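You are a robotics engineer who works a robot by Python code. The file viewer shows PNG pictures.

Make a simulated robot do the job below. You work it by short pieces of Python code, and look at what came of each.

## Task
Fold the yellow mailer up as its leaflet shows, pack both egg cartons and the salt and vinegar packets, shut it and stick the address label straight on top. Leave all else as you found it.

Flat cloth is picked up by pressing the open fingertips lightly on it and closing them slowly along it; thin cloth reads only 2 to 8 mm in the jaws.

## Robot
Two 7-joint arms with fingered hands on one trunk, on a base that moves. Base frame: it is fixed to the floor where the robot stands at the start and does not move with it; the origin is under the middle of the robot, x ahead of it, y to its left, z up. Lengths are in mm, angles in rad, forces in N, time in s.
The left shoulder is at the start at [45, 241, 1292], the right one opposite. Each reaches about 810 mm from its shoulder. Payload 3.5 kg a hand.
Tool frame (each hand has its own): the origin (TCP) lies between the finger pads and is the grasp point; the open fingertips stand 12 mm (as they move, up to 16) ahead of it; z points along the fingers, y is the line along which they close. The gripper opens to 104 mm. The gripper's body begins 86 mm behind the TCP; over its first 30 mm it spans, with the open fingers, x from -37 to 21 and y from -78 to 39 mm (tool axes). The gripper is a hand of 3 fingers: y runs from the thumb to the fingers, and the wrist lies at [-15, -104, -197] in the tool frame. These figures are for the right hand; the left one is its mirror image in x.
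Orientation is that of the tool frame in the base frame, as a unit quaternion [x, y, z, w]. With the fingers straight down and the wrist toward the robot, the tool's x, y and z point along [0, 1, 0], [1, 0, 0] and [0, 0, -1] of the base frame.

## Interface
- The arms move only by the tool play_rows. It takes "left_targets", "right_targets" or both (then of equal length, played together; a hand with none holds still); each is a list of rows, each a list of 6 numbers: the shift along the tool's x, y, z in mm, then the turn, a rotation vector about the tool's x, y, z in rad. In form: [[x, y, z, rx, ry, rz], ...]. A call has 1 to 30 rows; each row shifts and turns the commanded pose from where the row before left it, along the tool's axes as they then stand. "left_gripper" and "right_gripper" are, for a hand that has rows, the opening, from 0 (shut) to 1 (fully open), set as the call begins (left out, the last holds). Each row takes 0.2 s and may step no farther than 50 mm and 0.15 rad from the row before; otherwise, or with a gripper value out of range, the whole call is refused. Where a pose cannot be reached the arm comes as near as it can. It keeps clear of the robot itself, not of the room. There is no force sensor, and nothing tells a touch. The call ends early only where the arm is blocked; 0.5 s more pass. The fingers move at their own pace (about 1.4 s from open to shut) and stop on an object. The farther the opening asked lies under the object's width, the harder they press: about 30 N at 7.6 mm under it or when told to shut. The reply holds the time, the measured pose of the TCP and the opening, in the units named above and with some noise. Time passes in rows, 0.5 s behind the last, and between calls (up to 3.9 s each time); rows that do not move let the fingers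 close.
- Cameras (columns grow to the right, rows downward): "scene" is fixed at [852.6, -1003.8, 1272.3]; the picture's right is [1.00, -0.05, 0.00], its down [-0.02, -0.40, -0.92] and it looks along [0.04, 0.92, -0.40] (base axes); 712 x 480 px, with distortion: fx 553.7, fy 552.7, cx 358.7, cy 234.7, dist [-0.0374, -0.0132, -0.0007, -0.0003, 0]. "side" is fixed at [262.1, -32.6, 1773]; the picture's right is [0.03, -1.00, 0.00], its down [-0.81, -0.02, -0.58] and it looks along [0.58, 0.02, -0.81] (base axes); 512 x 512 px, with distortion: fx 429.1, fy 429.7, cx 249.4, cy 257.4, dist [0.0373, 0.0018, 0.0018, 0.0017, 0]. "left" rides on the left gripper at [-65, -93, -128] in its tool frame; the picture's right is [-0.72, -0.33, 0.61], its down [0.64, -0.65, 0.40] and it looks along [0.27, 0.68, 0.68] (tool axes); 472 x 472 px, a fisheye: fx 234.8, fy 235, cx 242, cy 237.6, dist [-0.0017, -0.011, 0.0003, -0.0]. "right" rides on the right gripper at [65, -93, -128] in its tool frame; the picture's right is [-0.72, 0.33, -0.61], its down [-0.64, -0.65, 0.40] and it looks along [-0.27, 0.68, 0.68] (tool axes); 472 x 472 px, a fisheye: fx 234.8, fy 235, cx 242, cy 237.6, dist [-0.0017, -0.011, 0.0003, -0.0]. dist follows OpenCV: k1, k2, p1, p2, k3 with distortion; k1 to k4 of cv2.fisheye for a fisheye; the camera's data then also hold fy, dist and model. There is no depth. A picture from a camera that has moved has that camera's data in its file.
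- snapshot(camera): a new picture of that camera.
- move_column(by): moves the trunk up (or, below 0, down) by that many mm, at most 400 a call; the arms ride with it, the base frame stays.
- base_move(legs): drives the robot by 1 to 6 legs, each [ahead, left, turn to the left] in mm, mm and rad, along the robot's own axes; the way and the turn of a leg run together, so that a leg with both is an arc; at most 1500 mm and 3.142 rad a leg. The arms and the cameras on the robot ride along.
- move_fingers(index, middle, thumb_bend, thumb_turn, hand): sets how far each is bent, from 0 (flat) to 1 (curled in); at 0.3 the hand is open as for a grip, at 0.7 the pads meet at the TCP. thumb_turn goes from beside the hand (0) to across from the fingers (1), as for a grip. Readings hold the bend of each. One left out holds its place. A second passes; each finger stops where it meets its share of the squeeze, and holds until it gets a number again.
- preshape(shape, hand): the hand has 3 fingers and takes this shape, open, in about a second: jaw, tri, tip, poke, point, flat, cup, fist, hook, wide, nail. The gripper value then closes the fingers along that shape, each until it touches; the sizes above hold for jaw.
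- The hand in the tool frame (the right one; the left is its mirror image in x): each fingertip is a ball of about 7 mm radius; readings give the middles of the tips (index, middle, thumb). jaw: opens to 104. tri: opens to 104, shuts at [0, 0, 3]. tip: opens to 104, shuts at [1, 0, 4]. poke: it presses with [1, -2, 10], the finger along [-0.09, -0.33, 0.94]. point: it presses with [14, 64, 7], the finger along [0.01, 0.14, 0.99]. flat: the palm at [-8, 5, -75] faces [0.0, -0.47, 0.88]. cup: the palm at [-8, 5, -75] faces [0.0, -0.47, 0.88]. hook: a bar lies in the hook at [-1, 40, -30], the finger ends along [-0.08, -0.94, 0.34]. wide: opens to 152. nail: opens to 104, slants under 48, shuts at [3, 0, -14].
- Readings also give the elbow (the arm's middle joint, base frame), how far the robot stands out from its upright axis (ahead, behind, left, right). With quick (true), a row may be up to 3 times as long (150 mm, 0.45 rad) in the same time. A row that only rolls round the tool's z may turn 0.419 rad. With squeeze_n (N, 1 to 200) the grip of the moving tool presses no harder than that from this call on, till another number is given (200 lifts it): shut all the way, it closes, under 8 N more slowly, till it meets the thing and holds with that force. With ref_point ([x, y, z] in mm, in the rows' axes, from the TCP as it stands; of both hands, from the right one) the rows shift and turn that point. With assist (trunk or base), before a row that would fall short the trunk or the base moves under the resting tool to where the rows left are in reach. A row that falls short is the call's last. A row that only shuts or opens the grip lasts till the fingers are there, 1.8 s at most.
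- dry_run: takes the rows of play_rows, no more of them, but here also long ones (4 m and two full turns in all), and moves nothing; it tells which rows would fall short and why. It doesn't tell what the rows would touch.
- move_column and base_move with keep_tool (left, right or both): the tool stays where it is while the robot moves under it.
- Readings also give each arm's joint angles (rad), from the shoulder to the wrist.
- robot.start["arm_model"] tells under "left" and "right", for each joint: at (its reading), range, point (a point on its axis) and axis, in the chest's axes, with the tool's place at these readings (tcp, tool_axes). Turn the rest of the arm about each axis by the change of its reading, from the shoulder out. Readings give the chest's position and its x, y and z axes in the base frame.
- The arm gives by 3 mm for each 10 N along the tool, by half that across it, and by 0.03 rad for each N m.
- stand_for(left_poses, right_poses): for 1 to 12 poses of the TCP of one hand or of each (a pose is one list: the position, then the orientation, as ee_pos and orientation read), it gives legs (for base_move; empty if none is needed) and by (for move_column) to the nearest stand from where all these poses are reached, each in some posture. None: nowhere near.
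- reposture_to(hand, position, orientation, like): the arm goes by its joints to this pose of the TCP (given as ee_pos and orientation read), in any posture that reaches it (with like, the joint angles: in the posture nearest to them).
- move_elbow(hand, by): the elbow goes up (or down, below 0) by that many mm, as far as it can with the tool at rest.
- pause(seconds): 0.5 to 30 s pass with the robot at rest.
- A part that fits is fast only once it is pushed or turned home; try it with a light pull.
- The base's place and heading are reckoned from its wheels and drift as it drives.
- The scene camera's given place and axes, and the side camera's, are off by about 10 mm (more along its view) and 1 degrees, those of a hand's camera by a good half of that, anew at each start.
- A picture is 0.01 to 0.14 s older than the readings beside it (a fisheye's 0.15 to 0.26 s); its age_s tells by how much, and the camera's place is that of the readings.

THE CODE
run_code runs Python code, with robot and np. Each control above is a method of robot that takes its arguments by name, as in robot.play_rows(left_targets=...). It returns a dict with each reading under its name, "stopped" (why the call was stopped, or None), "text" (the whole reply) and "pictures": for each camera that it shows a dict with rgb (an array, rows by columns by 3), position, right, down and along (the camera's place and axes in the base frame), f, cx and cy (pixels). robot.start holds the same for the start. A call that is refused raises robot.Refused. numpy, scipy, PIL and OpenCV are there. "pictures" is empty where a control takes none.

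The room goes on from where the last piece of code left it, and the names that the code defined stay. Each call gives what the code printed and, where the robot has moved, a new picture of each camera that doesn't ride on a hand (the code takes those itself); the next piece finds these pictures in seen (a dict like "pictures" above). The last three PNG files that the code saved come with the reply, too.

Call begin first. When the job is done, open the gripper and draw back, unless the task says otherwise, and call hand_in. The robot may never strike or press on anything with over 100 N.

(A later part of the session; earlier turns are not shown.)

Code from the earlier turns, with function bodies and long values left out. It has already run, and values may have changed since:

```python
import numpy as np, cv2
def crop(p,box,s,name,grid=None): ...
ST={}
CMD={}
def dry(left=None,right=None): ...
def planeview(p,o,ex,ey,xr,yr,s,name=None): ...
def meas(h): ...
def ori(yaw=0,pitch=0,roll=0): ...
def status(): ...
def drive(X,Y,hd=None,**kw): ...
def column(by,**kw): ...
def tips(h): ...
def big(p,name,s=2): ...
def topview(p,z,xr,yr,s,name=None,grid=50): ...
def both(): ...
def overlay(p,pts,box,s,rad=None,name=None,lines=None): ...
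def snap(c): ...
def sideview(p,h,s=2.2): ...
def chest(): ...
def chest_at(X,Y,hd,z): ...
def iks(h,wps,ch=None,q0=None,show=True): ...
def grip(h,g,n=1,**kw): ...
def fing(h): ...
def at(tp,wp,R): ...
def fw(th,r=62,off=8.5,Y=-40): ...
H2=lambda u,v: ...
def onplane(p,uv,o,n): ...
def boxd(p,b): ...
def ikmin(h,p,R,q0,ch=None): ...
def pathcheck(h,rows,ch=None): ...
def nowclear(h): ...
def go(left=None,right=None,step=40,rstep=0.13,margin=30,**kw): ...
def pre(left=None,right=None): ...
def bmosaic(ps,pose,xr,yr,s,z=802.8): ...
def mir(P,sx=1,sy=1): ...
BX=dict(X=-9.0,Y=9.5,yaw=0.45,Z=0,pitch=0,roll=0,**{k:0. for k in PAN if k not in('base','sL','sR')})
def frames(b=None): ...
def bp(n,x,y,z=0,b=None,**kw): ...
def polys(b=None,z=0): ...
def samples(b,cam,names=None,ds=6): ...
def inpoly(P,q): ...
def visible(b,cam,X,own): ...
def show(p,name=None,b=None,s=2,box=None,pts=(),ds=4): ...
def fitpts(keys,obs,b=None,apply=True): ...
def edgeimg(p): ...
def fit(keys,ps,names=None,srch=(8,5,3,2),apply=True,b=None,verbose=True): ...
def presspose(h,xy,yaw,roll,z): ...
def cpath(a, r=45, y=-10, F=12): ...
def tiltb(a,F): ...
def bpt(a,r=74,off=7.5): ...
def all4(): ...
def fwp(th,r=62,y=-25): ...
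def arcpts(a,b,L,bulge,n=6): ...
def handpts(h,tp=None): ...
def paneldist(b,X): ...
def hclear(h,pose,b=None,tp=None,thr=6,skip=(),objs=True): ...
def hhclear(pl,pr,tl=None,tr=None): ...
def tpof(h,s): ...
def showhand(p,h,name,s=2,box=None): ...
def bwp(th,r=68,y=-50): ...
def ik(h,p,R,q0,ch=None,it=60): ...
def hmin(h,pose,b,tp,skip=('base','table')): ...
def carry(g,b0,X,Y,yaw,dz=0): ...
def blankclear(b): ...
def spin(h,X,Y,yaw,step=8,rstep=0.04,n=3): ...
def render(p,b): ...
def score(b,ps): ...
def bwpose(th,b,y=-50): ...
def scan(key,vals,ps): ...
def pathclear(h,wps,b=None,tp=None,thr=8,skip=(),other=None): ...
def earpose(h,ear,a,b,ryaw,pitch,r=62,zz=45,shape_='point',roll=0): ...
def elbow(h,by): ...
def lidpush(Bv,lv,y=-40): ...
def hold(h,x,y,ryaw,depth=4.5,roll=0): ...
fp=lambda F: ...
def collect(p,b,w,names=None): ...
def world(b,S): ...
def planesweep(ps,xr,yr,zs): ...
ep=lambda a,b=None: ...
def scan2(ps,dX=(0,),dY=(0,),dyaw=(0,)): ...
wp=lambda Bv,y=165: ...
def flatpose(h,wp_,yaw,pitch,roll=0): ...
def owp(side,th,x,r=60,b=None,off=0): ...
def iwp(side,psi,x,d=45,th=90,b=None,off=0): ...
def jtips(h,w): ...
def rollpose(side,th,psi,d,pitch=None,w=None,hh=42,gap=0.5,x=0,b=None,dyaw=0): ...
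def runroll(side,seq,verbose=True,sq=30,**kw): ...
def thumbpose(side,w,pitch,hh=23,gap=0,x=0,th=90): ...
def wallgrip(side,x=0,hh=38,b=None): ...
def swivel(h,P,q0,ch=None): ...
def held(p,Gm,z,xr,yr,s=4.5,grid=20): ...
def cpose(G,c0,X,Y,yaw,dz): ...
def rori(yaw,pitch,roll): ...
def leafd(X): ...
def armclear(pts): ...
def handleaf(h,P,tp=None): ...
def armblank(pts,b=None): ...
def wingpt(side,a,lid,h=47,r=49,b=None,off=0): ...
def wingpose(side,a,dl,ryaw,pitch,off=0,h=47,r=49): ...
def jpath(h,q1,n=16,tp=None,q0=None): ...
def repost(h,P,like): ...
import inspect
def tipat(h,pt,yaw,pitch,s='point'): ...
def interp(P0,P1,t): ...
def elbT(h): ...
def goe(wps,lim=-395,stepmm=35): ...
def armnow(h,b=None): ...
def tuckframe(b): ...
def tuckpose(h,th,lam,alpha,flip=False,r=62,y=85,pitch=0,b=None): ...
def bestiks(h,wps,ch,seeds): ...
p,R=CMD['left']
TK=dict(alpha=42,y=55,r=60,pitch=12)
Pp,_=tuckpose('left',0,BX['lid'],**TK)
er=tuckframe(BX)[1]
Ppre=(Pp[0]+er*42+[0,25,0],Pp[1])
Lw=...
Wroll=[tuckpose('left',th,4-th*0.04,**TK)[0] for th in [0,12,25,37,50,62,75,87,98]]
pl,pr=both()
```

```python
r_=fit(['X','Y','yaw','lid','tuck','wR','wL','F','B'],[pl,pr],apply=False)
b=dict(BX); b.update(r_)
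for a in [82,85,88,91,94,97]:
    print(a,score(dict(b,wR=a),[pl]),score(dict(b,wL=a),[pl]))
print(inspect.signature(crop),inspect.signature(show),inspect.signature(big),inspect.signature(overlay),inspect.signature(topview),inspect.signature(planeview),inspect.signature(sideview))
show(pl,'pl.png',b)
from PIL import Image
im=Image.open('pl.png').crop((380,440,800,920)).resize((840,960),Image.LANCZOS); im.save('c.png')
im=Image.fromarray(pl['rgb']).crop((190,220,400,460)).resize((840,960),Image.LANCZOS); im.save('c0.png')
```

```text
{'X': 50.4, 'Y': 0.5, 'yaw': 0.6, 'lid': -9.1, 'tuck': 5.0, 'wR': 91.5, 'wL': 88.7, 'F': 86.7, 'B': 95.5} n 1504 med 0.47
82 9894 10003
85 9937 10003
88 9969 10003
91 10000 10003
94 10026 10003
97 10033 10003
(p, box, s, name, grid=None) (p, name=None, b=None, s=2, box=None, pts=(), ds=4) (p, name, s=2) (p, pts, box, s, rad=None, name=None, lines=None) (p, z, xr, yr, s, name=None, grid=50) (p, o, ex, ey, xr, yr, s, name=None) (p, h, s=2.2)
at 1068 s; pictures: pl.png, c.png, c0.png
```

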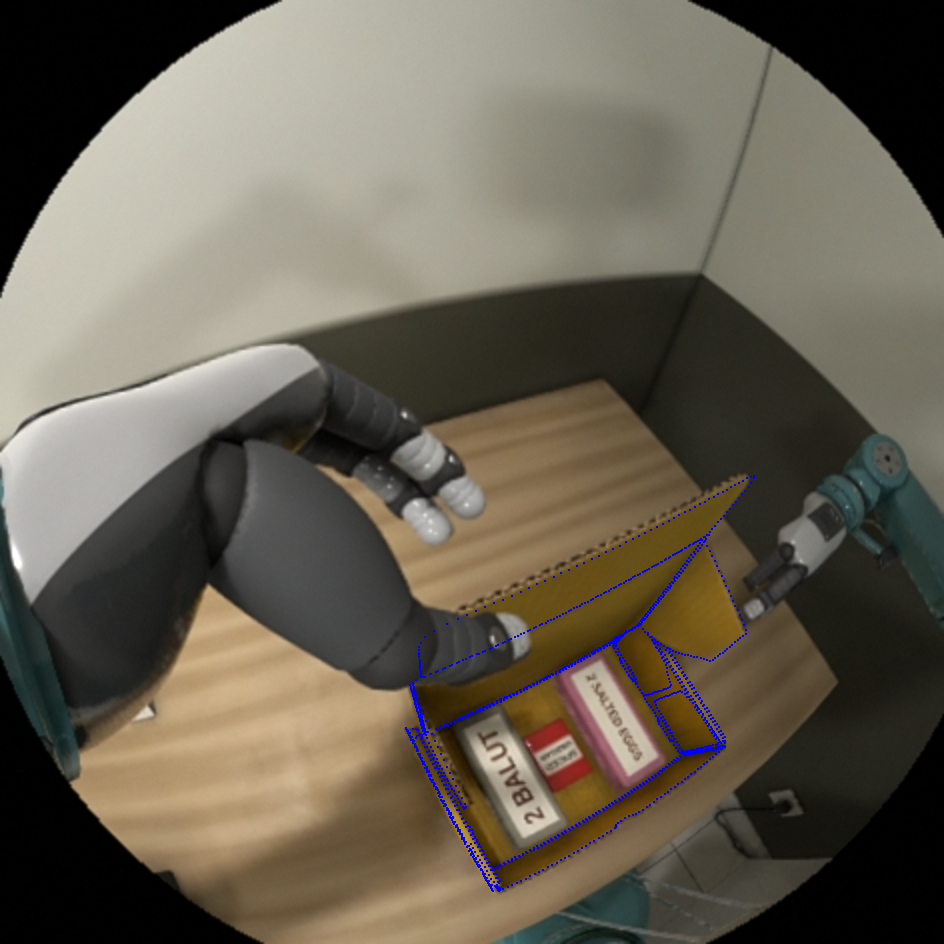

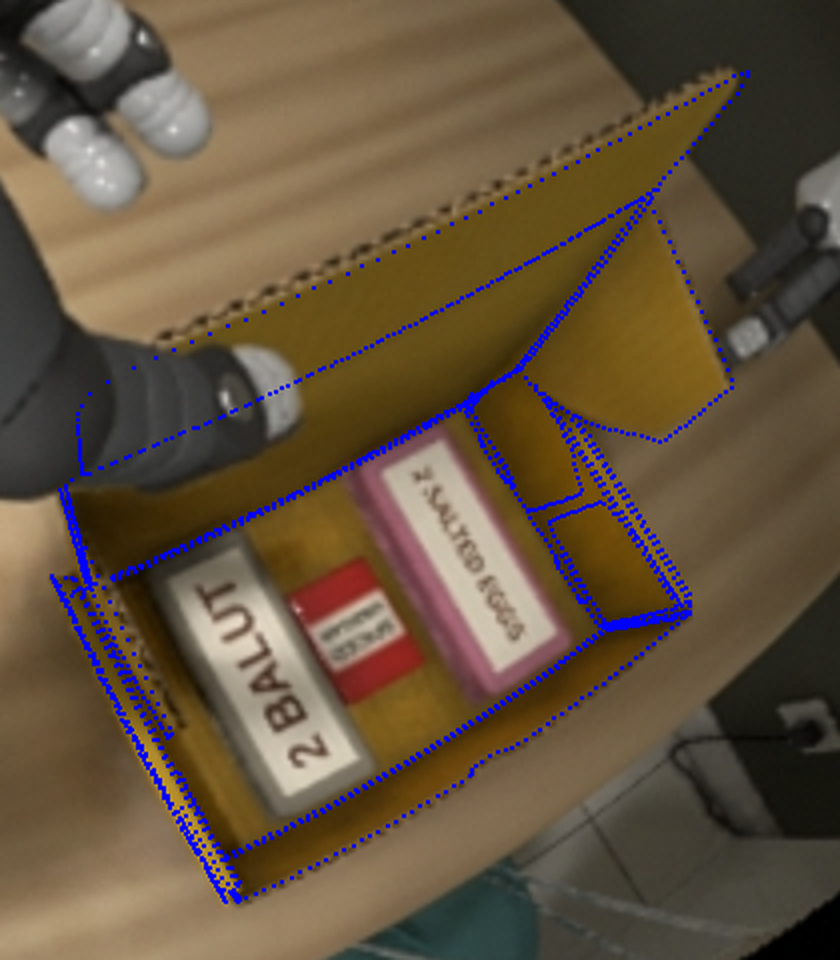

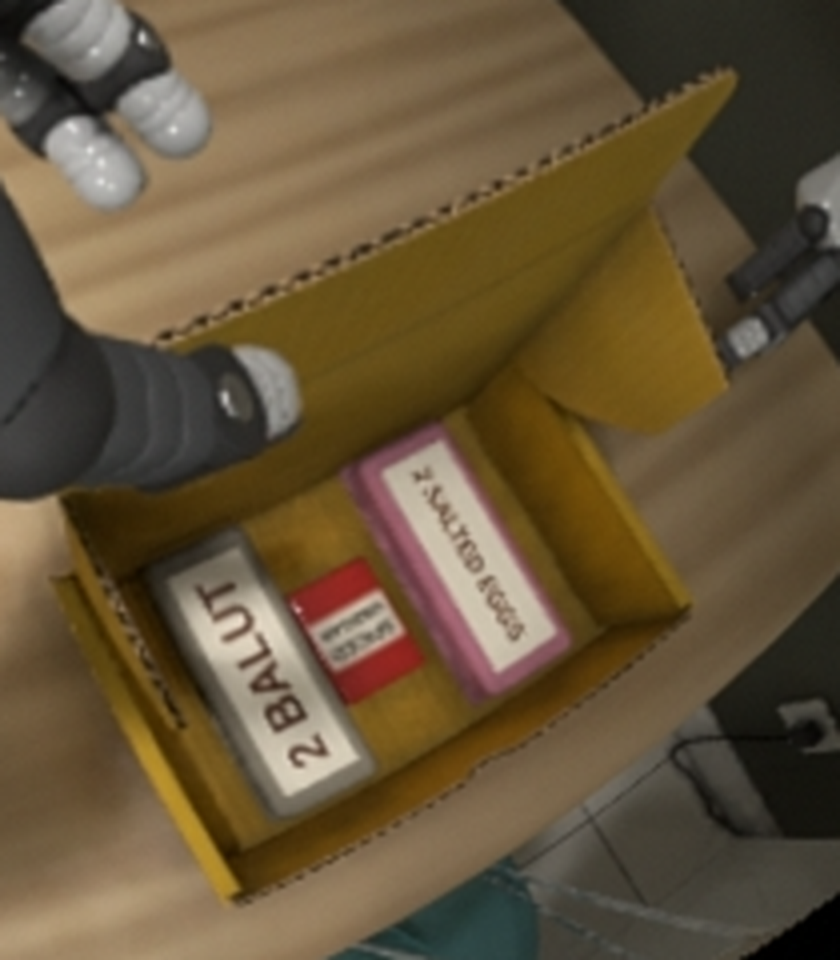

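```python
BX.update(X=49.0,Y=0.5,yaw=0.6,lid=4.7,tuck=0,wR=91,wL=90.5,F=87.5)
Pp,_=tuckpose('left',0,BX['lid'],**TK)
print(hclear('left',Pp,BX,tpof('left',0.4),20))
go(left=[Pp],check=True,step=15)
grip('left',0,4,squeeze_n=20)
print(tips('left'),ST['left_opening'] if 'left_opening' in ST else '')
pl,pr=both()
fit(['X','Y','yaw','lid','tuck'],[pl,pr],apply=False)
show(pl,'pl.png',BX); show(pr,'pr.png',BX); status()
```

```text
middle_tip~tuck:19 index_tip~tuck:19 thumb_tip~tuck:19
left at [ 131.3   59.6 1103.2] err [0.4 0.6 0.1] rot [ 0.002 -0.    -0.003] w 39.7
[[ 132.81    52.027 1105.214]
 [ 133.705   67.186 1094.279]
 [ 121.095   59.332 1102.883]] 
{'X': 51.2, 'Y': 1.9, 'yaw': 0.2, 'lid': 6.1, 'tuck': -1.9} n 1514 med 0.51
t 1073.1 robot -324 65 0.1 chest [-289.   63. 1238.]
left [ 130.2   60.9 1103.5] z [-0.19 -0.65 -0.73] y [ 0.98 -0.13 -0.14] w 0.0 elb [ -20.  475. 1208.] q [1.534, 0.691, -1.354, 2.065, 1.162, -0.974, 1.618]
right [  78.5 -215.   902. ] z [ 0.01  0.49 -0.87] y [0.03 0.87 0.49] w 0.0 elb [-188. -386. 1033.] q [0.335, 0.785, -0.147, 1.438, 1.948, -1.55, -1.522]
at 1073 s; pictures: scene, side, pl.png, pr.png
```

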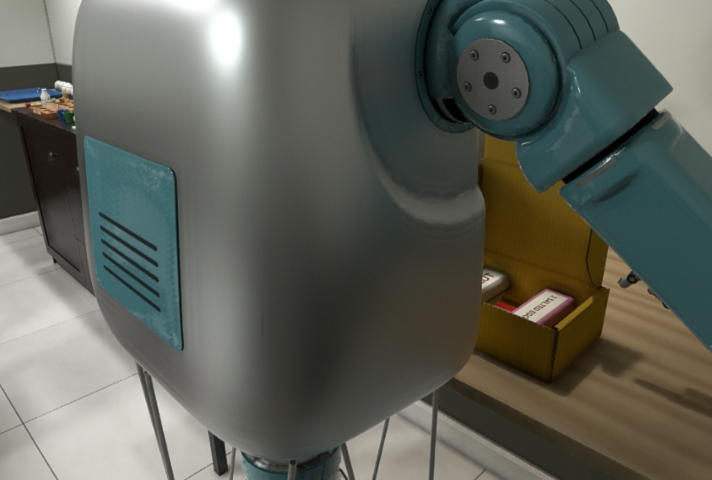

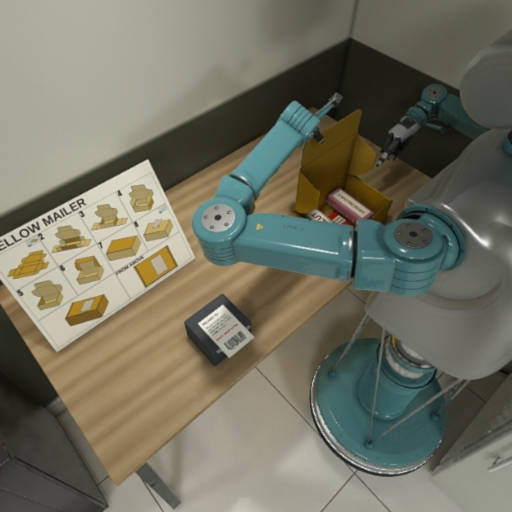

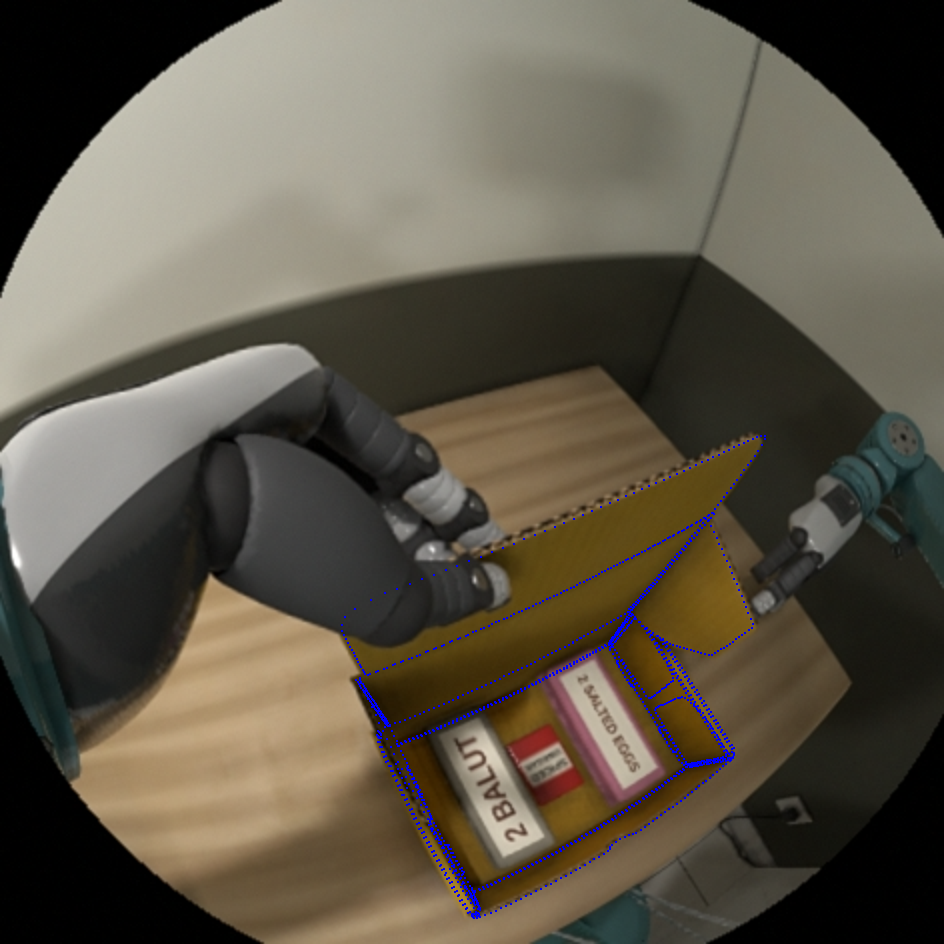

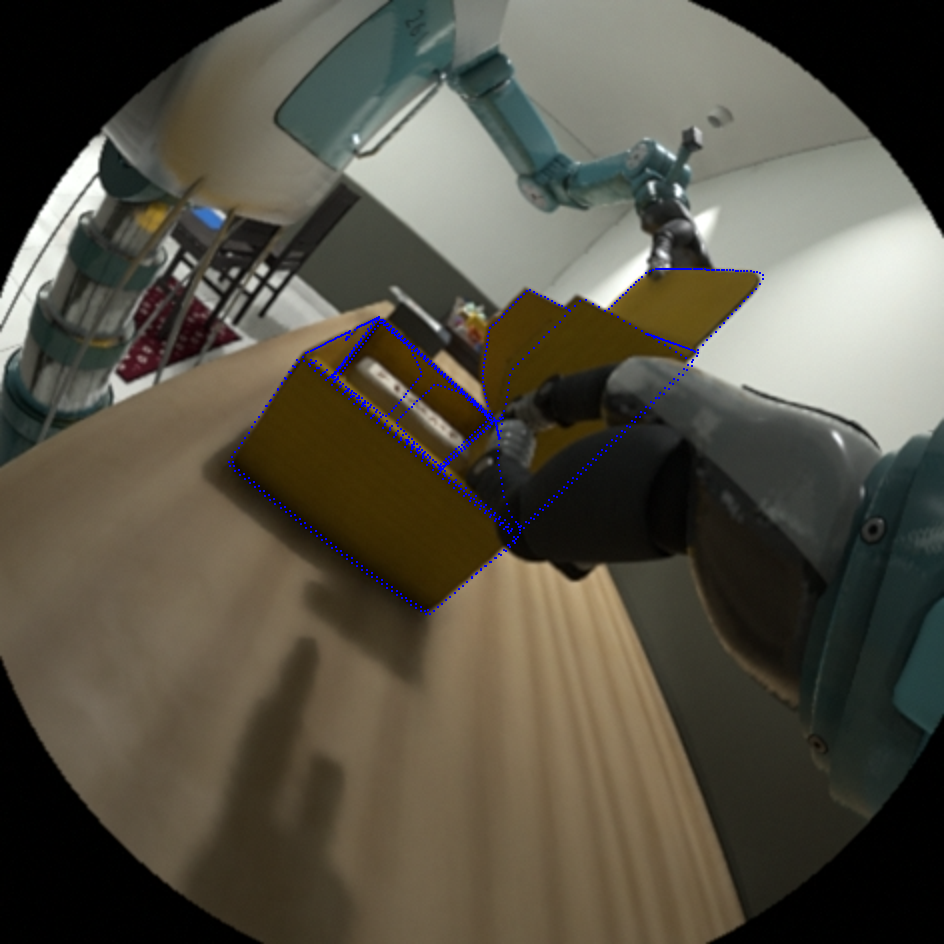

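```python
def TP_(th): 
    P=tuckpose('left',th,4.7-th*0.03,**TK)[0]; return (P[0]+[0,0,-min(th/20,1.0)],P[1])
go(left=[TP_(t) for t in [8,16,24,34,45]],check=True,step=8,rstep=0.07)
pl,pr=both()
b=dict(BX,tuck=45,lid=3.4)
r_=fit(['X','Y','yaw','lid','tuck'],[pl,pr],b=b,apply=False)
show(pl,'pl.png',dict(b,**r_)); show(pr,'pr.png',dict(b,**r_)); status()
```

```text
left at [  88.5   60.  1094.3] err [-2.6  1.5  9.6] rot [-0.01  -0.012 -0.008] w 0.0
{'X': 50.5, 'Y': 1.5, 'yaw': 0.1, 'lid': 6.9, 'tuck': 32.5} n 1069 med 0.68
t 1077.0 robot -324 65 0.1 chest [-289.   65. 1238.]
left [  88.8   60.5 1095.3] z [ 0.37 -0.66 -0.65] y [ 0.8  -0.13  0.59] w 0.0 elb [ -60.  493. 1128.] q [1.185, 0.766, -1.452, 2.489, -0.113, -1.051, 1.82]
right [  78.4 -216.3  902.3] z [ 0.01  0.48 -0.87] y [0.02 0.87 0.48] w 0.0 elb [-191. -388. 1033.] q [0.335, 0.787, -0.145, 1.443, 1.95, -1.55, -1.518]
at 1077 s; pictures: scene, side, pl.png, pr.png
```

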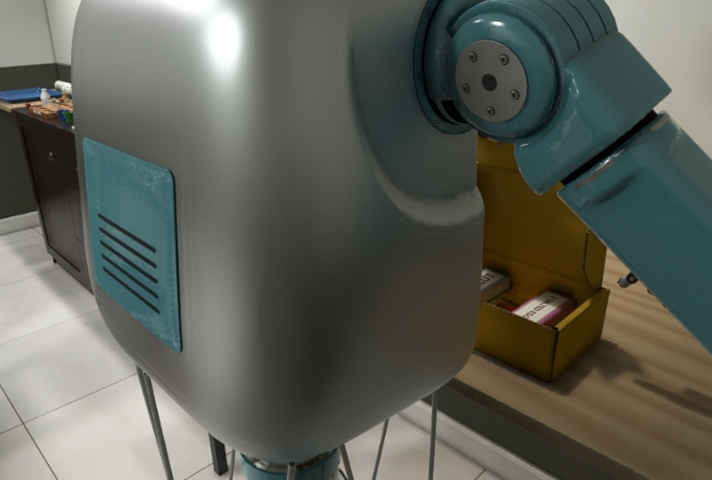

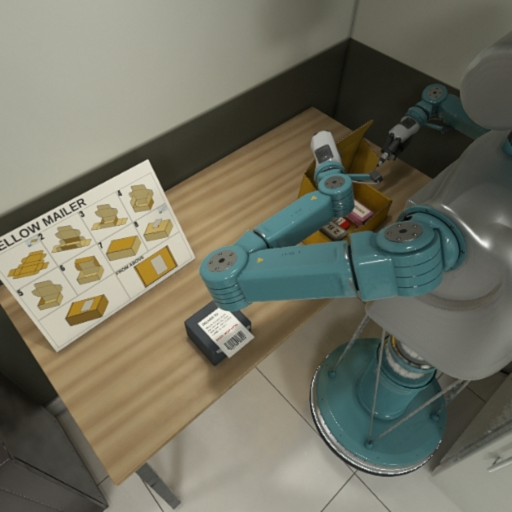

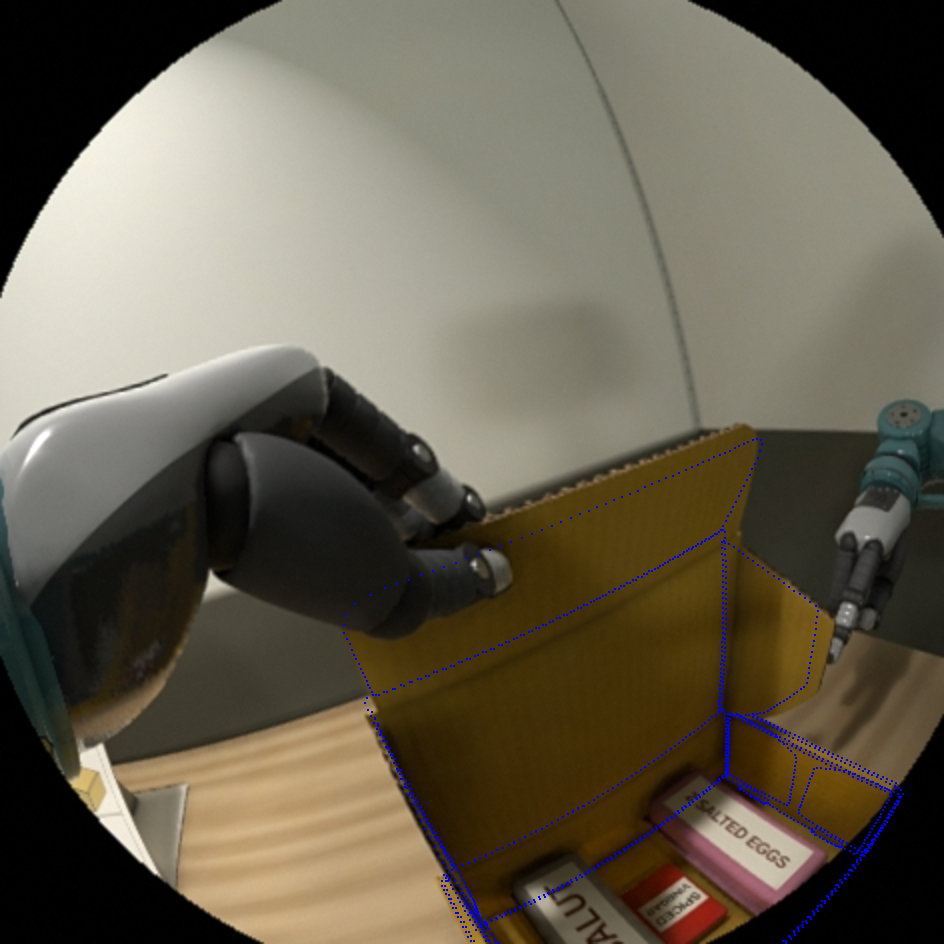

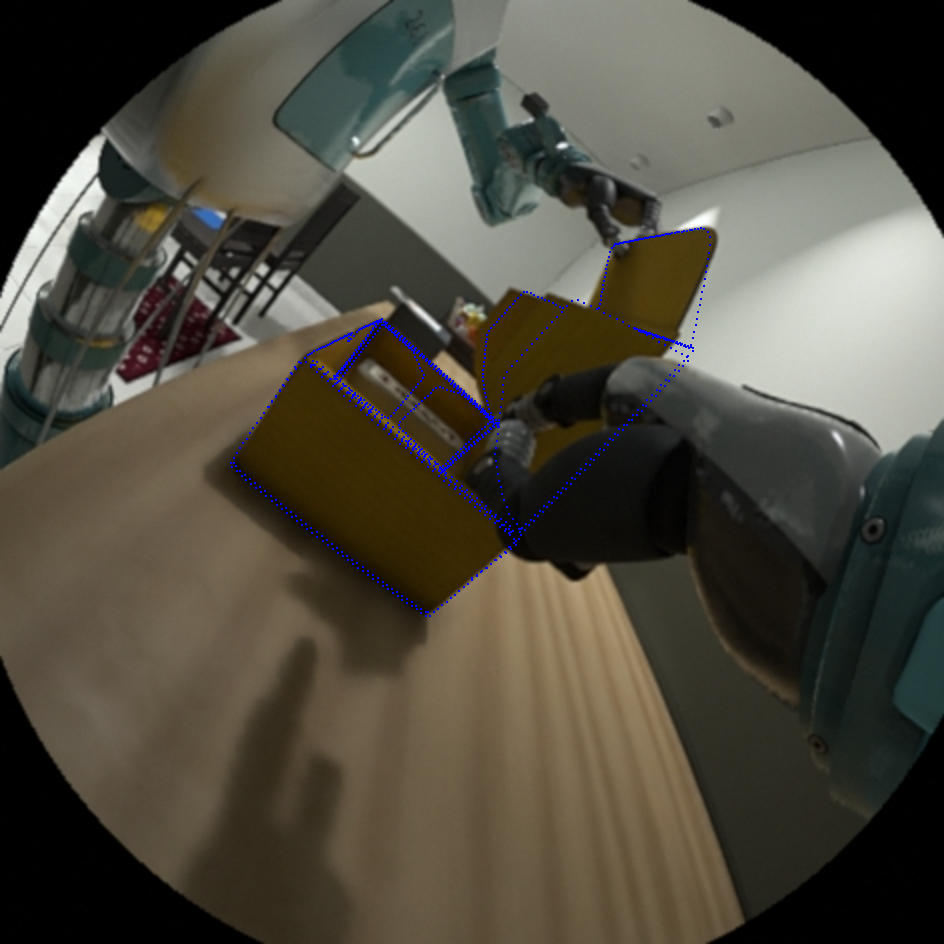

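```python
print(CMD['left'][0], meas('left')[0])
_=iks('left',[meas('left'),CMD['left']])
for lid0,t0 in [(10,28),(12,22),(9,32)]:
    b=dict(BX,tuck=t0,lid=lid0,X=50,Y=1.2,yaw=0.3)
    r_=fit(['X','Y','yaw','lid','tuck'],[pl,pr],b=b,apply=False)
b=dict(b,**r_)
show(pl,'pl.png',b); show(pr,'pr.png',b)
print(tips('left')); print(ST['text'][:1500] if 'text' in ST else ST.keys())
```

```text
[  91.136   58.562 1084.688] [  88.807   60.483 1095.3  ]
left [  89.   60. 1095.] err 0.0 q [ 1.03  0.74 -1.3   2.49 -0.07 -1.04  1.68] elb [ -72.  489. 1099.] wr [ -61.  216. 1156.]
left [  91.   59. 1085.] err 0.0 q [ 0.93  0.71 -1.21  2.47 -0.06 -1.04  1.59] elb [ -82.  481. 1076.] wr [ -59.  212. 1149.]
{'X': 50.7, 'Y': 1.6, 'yaw': -0.3, 'lid': 11.9, 'tuck': 14.2} n 1215 med 0.52
{'X': 50.7, 'Y': 1.6, 'yaw': -0.3, 'lid': 11.9, 'tuck': 14.1} n 1215 med 0.51
{'X': 50.7, 'Y': 1.6, 'yaw': -0.3, 'lid': 11.9, 'tuck': 14.1} n 1214 med 0.52
[[  93.363   50.731 1100.384]
 [  97.975   65.319 1092.394]
 [  83.76    58.689 1092.571]]
dict_keys(['stopped', 'time_s', 'left_ee_pos', 'left_orientation', 'left_width', 'left_shape', 'left_bend', 'left_fingertips', 'left_joint angles', 'left_elbow', 'right_ee_pos', 'right_orientation', 'right_width', 'right_shape', 'right_bend', 'right_fingertips', 'right_joint angles', 'right_elbow', 'trunk travel left (down, up)', 'robot x, y, heading', 'stands out', 'chest position', 'chest axes', 'arm_model', "right joints allow a turn about the tool's z of", "left joints allow a turn about the tool's z of", 'right hand out of reach, approached as far as the arm can', 'stopped in row 5 (right hand)', 'cut short', 'left hand out of reach, approached as far as the arm can'])
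at 1077 s; pictures: pl.png, pr.png
```

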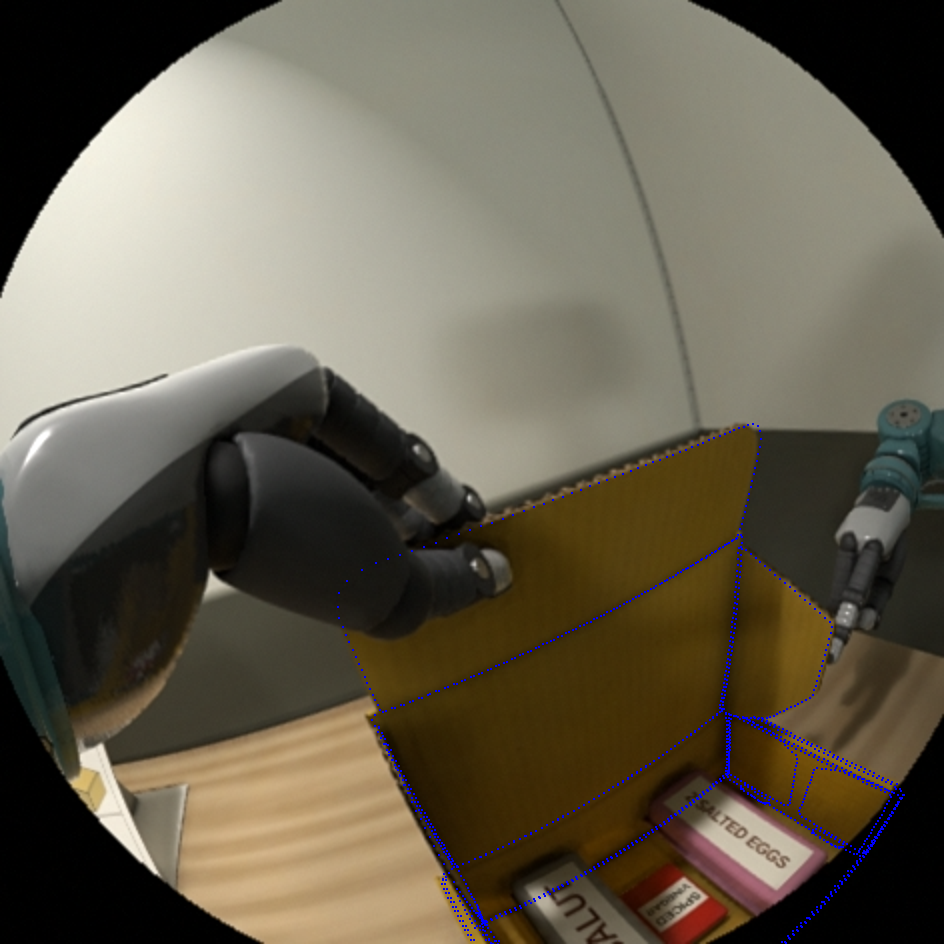

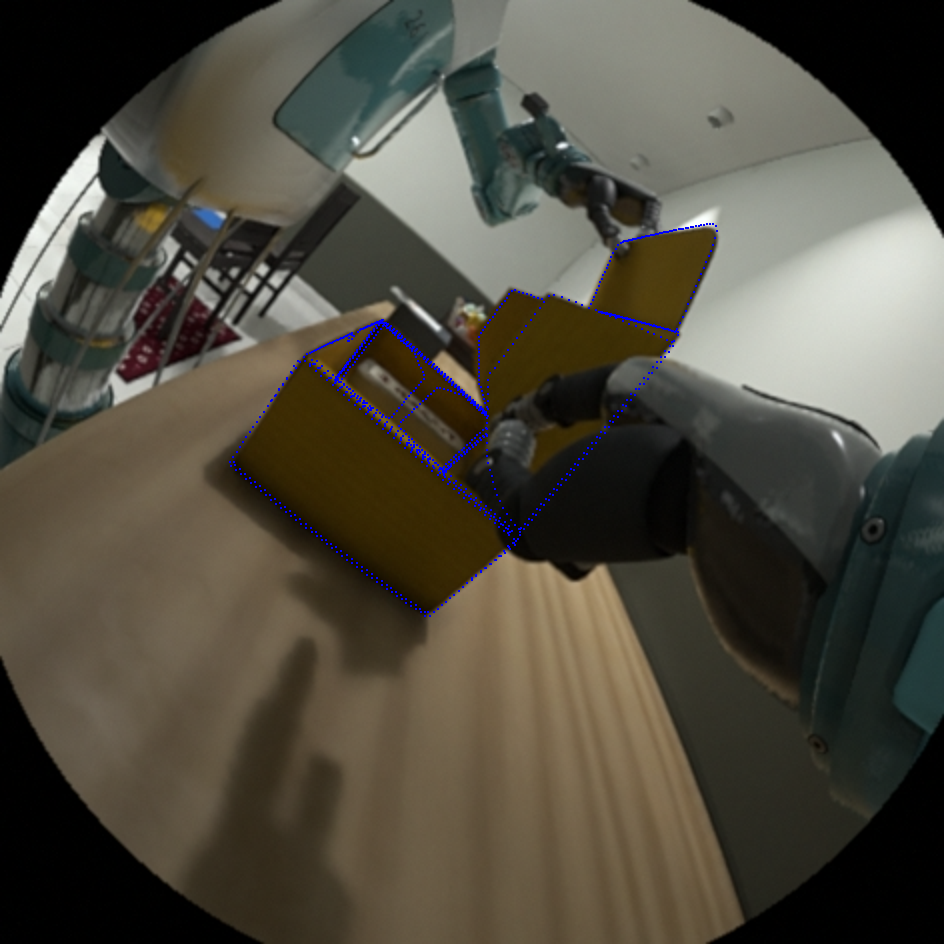

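```python
p0,R0=CMD['left']
for dz in [4,8,11]:
    go(left=[(p0+[-dz*0.25,0,dz],R0)],step=4)
    print(tips('left').round(1).tolist())
pl,pr=both()
b=dict(BX,tuck=12,lid=12,X=50.5,Y=1.5,yaw=0)
r_=fit(['X','Y','yaw','lid','tuck'],[pl,pr],b=b,apply=False)
b=dict(b,**r_)
show(pl,'pl.png',b); show(pr,'pr.png',b)
```

```text
left at [  87.5   60.3 1095.4] err [-2.6  1.7  6.7] rot [-0.009 -0.008 -0.005] w 0.0
[[92.3, 51.9, 1099.2], [95.8, 65.8, 1091.0], [82.5, 58.5, 1092.7]]
left at [  88.7   60.9 1096.1] err [-0.5  2.3  3.4] rot [-0.007 -0.006 -0.002] w 0.0
[[92.9, 51.8, 1100.0], [97.6, 65.5, 1092.4], [83.9, 58.4, 1091.8]]
left at [  87.1   60.4 1098. ] err [-1.3  1.9  2.3] rot [-0.002  0.002 -0.002] w 0.0
[[90.4, 51.0, 1102.0], [96.1, 65.1, 1094.3], [82.2, 57.7, 1093.3]]
{'X': 50.1, 'Y': 1.2, 'yaw': -0.2, 'lid': 13.3, 'tuck': 10.1} n 1194 med 0.52
at 1080 s; pictures: scene, side, pl.png, pr.png
```

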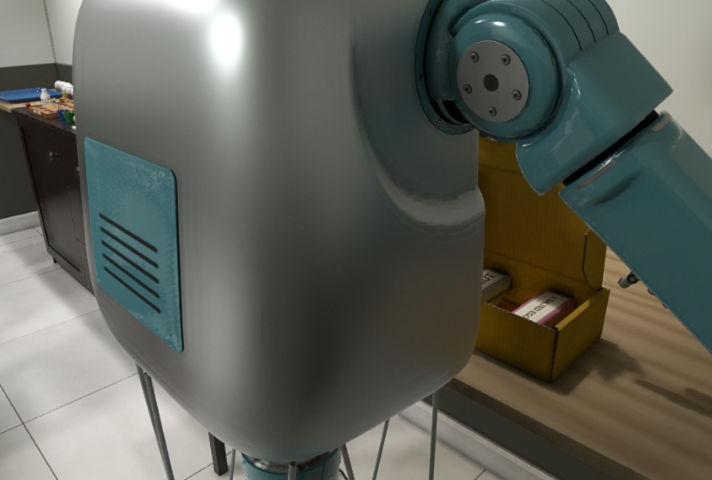

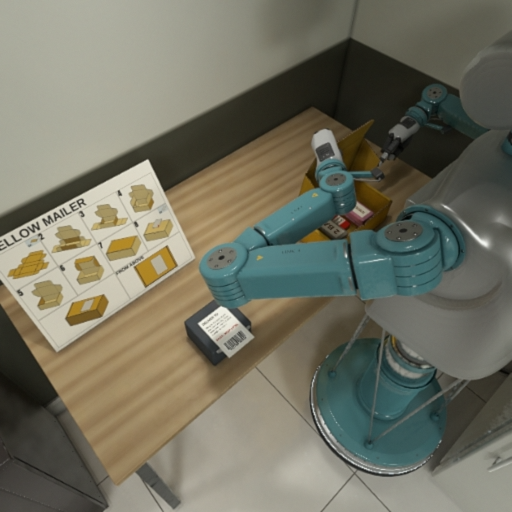

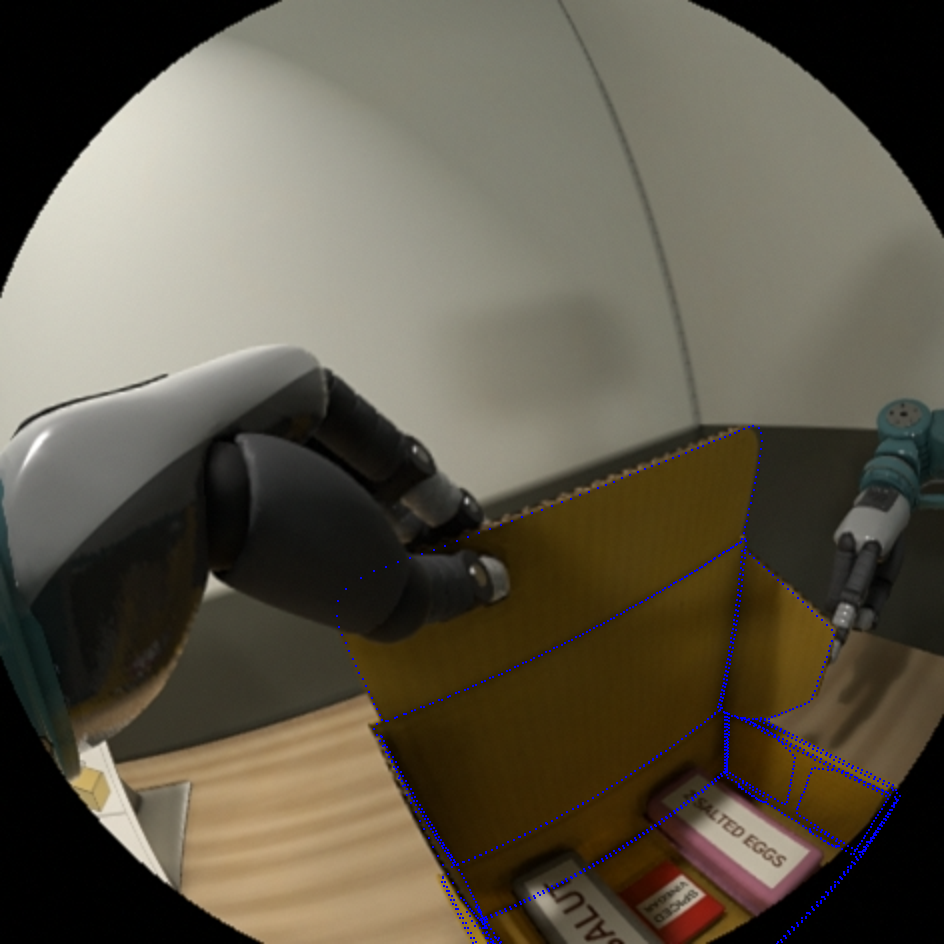

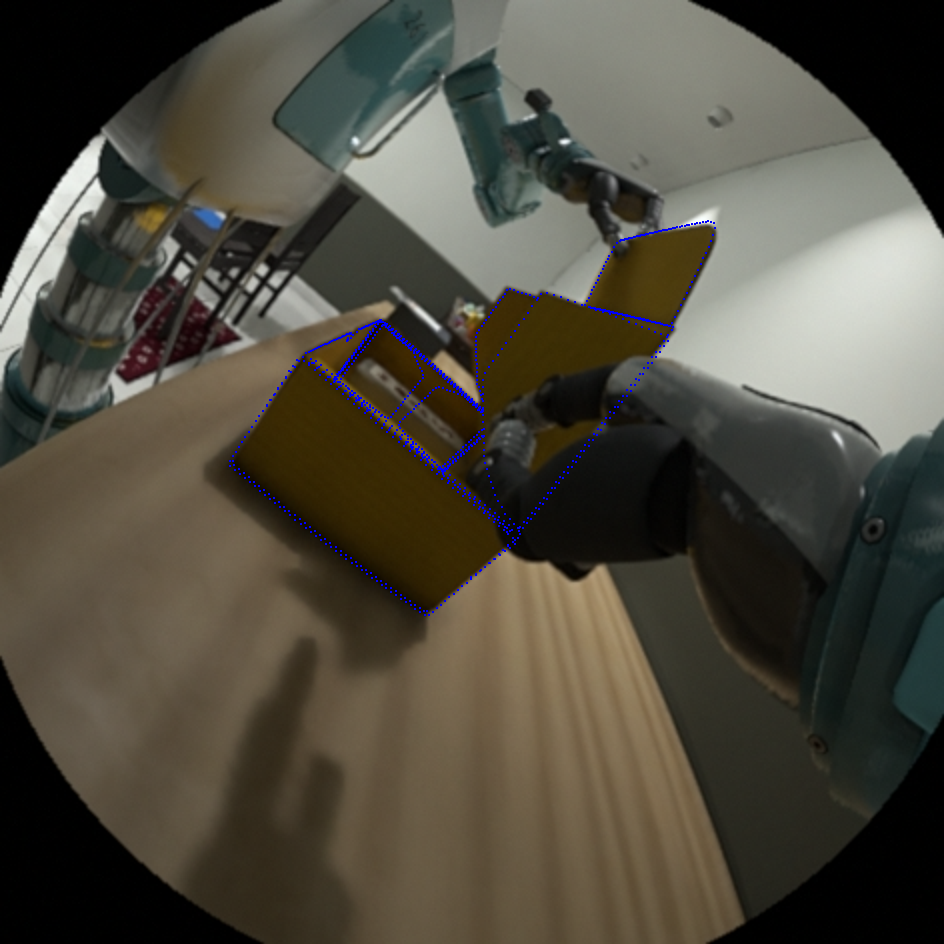

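```python
BX.update(X=50.3,Y=1.3,yaw=0,lid=13.3,tuck=10)
pm,Rm=meas('left')
o,er,ey,en=tuckframe(BX); c=pm+Rm.apply([0,0,4.]); print('pinch r,y,n',(c-o)@er,(c-o)@ey,(c-o)@en, [(round((t-o)@er,1),round((t-o)@en,1)) for t in tips('left')])
rp=(c-o)@er; yp=(c-o)@ey; npn=(c-o)@en
def TP2(th,lam,hand,dr=0):
    b=dict(BX,tuck=th,lid=lam); o,er,ey,en=tuckframe(b)
    P=o+er*(rp-dr)+ey*yp+en*npn
    R=tuckpose('left',hand,0,**TK)[0][1]
    return (P-R.apply([0,0,4.]),R),b
print((TP2(10,13.3,48.4)[0][1].inv()*CMD['left'][1]).magnitude())
SEQT=[(10,13.3,48.4),(20,14,55),(30,14.5,62),(45,15,72),(60,15,84),(75,14,94),(90,12,102),(100,10,108)]
for stand in [(-324,65,1238),(-352,65,1238),(-352,65,1280),(-352,40,1280)]:
    rr=iks('left',[TP2(*s)[0] for s in SEQT],ch=chest_at(stand[0],stand[1],0,stand[2]),show=False)
    print(stand,[int(r[1]) for r in rr],[round(float(r[0][3]),2) for r in rr],rr[-1][2][5].round(),armclear(rr[-1][2]))
for s in SEQT[-3:]:
    P,b=TP2(*s); print(s,P[0].round(),(P[0]+P[1].apply([-68,-101,-136])).round(),hclear('left',P,b,jtips('left',3),25,skip=('tuck',)))
```

```text
pinch r,y,n 61.29262771619438 56.01228710658869 0.5288781098612798 [(np.float64(65.7), np.float64(5.2)), (np.float64(57.8), np.float64(7.3)), (np.float64(61.3), np.float64(-6.5))]
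0.010508273298446868
(-324, 65, 1238) [0, 0, 0, 0, 0, 0, 0, 0] [2.46, 2.49, 2.49, 2.44, 2.32, 2.17, 2.02, 1.9] [-73. 215. 926.] (47.163816237465795, 'label')
(-352, 65, 1238) [0, 0, 0, 0, 0, 0, 0, 0] [2.37, 2.4, 2.41, 2.37, 2.25, 2.1, 1.95, 1.83] [-73. 215. 926.] (54.905969397845496, 'label')
(-352, 65, 1280) [0, 0, 0, 0, 0, 0, 0, 0] [2.31, 2.33, 2.32, 2.26, 2.12, 1.96, 1.8, 1.66] [-73. 215. 926.] (77.94166770586389, 'label')
(-352, 40, 1280) [0, 0, 0, 0, 0, 0, 0, 0] [2.34, 2.36, 2.35, 2.29, 2.15, 1.99, 1.82, 1.69] [-73. 215. 926.] (80.82227005960544, 'table')
(75, 14, 94) [  44.   60. 1043.] [-116.  112.  972.] 
(90, 12, 102) [  50.   60. 1030.] [-99. 112. 937.] 
(100, 10, 108) [  57.   60. 1022.] [-81. 112. 914.] thumb~wL:24
at 1080 s; pictures: none, as the robot has not moved
```

```python
c0=dict(CMD)
drive(-350,65,0,keep_tool='both')
column(35,keep_tool='both')
status()
print(CMD['left'][0],c0['left'][0])
pl,pr=both()
r_=fit(['X','Y','yaw','lid','tuck'],[pl,pr],apply=False)
b=dict(BX,**r_)
show(pl,'pl.png',b); show(pr,'pr.png',b)
print(dry(left=[TP2(*s)[0] for s in SEQT]))
```

```text
t 1082.6 robot -355 63 -0.0 chest [-322.   65. 1272.]
left [  86.4   58.3 1098.4] z [ 0.36 -0.65 -0.66] y [ 0.81 -0.13  0.57] w 0.0 elb [ -92.  489. 1154.] q [1.136, 0.754, -1.477, 2.342, -0.162, -0.93, 1.854]
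right [  78.8 -216.9  900.3] z [ 0.01  0.49 -0.87] y [0.02 0.87 0.49] w 0.0 elb [-185. -364. 1062.] q [0.475, 0.691, -0.243, 1.164, 1.88, -1.592, -1.656]
[  86.405   58.347 1098.4  ] [  88.386   58.562 1095.688]
{'X': 50.8, 'Y': 1.6, 'yaw': -0.4, 'lid': 13.8, 'tuck': 8.4} n 1153 med 0.52
every row is in reach
left fingertips at the last pose, as now bent (base frame): [[1065.0, -222.0, 1025.0], [1063.0, -207.0, 1026.0], [1063.0, -216.0, 1013.0]]
at 1084 s; pictures: scene, side, pl.png, pr.png
```

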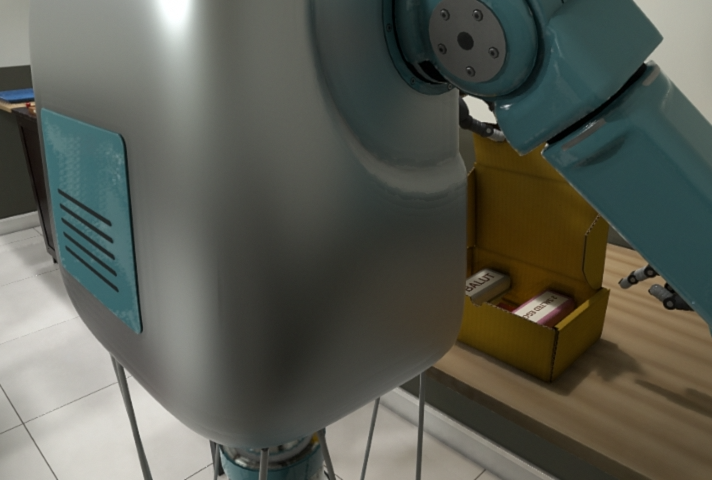

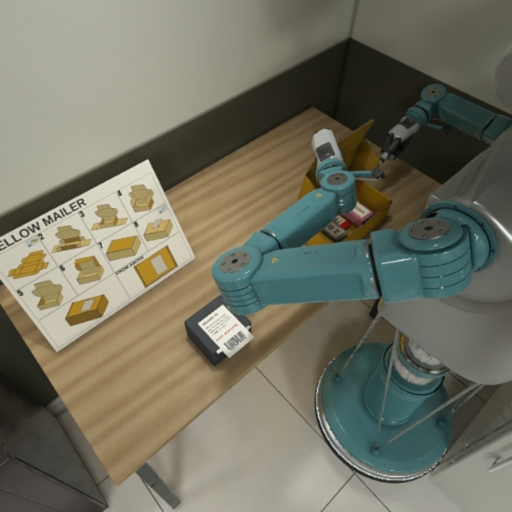

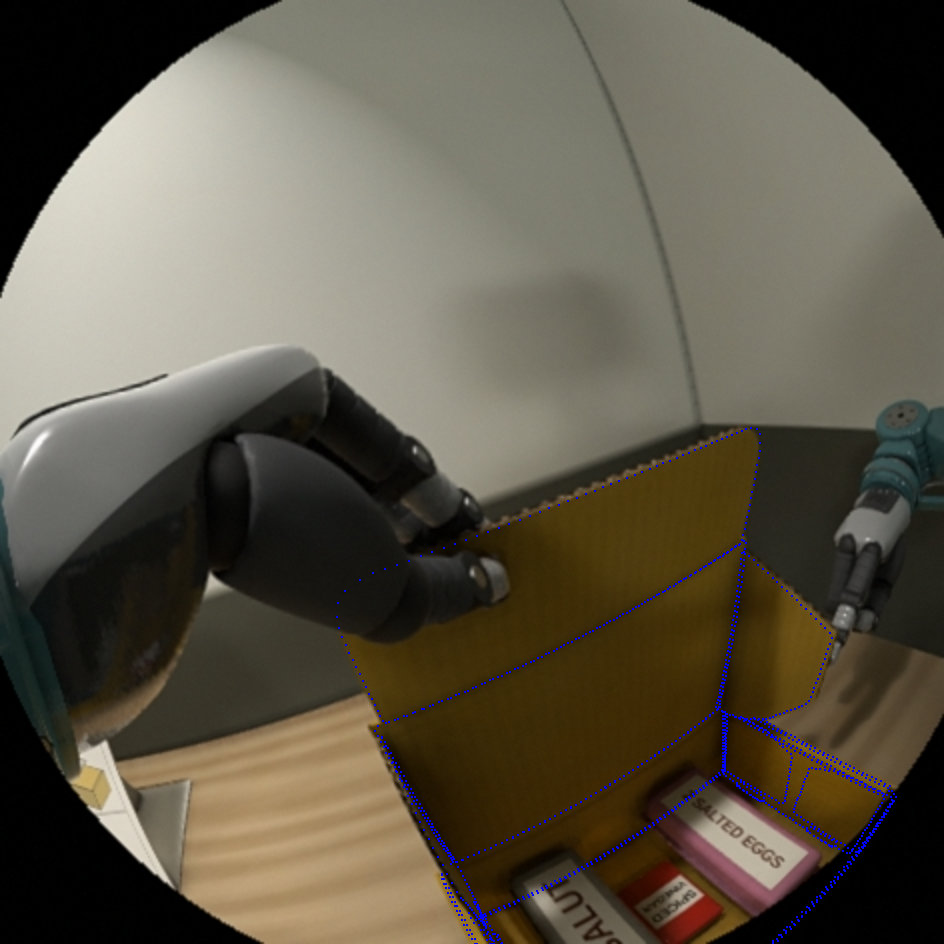

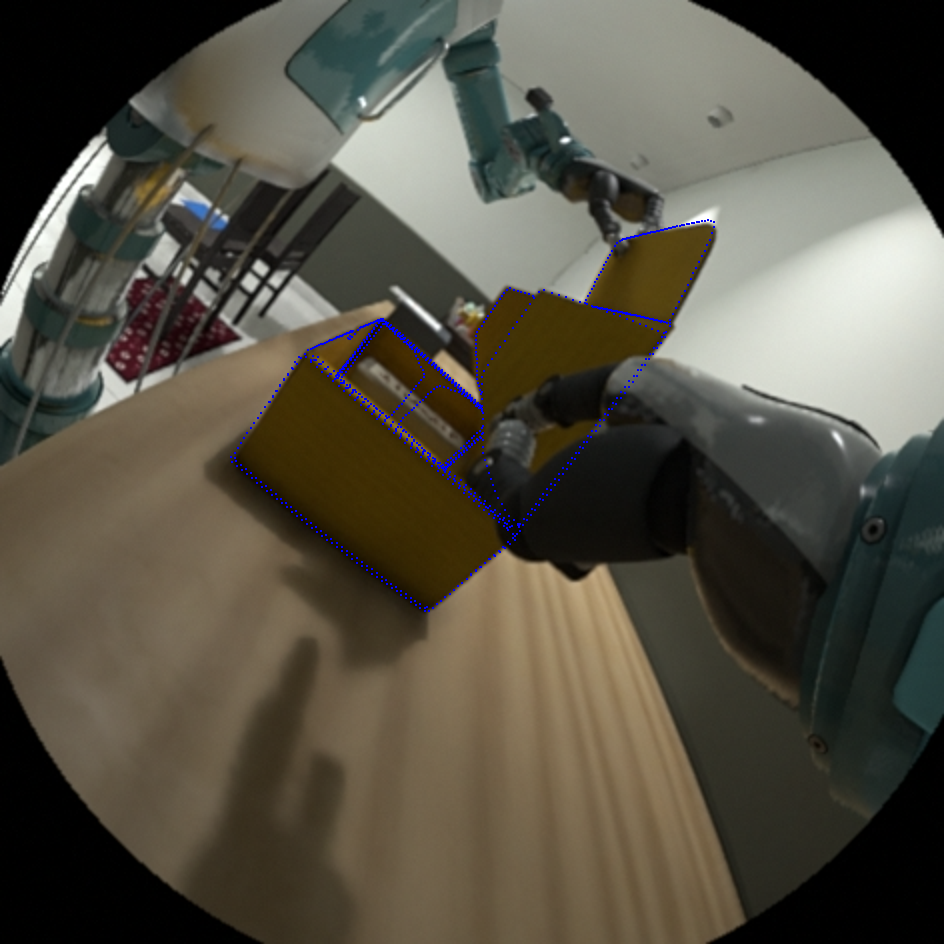

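```python
BX.update(X=50.6,Y=1.5,yaw=-0.2)
SEQA=[(15,15,55),(22,17,62),(29,18,69),(35,18,74),(41,18,79),(47,18,83),(53,17,87)]
print(dry(left=[TP2(*s)[0] for s in SEQA]))
grip('left',0,2,squeeze_n=30)
for s in SEQA:
    P=TP2(*s)[0]
    go(left=[P],step=8,rstep=0.07,quiet=True)
    e=meas('left')[0]-P[0]
    pr=snap('right'); r_=fit(['lid','tuck'],[pr],b=dict(BX,lid=s[1]+2,tuck=s[0]-6),apply=False,verbose=False)
    print(s,e.round(1),r_)
    if np.linalg.norm(e)>10.5: print('halt'); break
pl,pr=both()
b=dict(BX,**r_)
r_=fit(['X','Y','yaw','lid','tuck'],[pl,pr],b=b,apply=False)
b=dict(BX,**r_)
show(pl,'pl.png',b); show(pr,'pr.png',b)
```

```text
every row is in reach
left fingertips at the last pose, as now bent (base frame): [[1055.0, -231.0, 1064.0], [1052.0, -216.0, 1062.0], [1049.0, -228.0, 1052.0]]
(15, 15, 55) [0.4 0.5 0.1] {'lid': 17.3, 'tuck': 6.0}
(22, 17, 62) [-1.3  0.9  0.8] {'lid': 20.0, 'tuck': 12.0}
(29, 18, 69) [-0.8  0.4  2.1] {'lid': 21.4, 'tuck': 16.6}
(35, 18, 74) [0.3 1.  2.6] {'lid': 20.8, 'tuck': 24.5}
(41, 18, 79) [-0.7  0.   2.1] {'lid': 19.0, 'tuck': 38.1}
(47, 18, 83) [-0.2  2.   1.7] {'lid': 18.4, 'tuck': 44.4}
(53, 17, 87) [0.4 0.3 0.6] {'lid': 18.4, 'tuck': 45.2}
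{'X': 49.0, 'Y': 2.7, 'yaw': -1.7, 'lid': 16.7, 'tuck': 53.1} n 973 med 0.5
at 1091 s; pictures: scene, side, pl.png, pr.png
```

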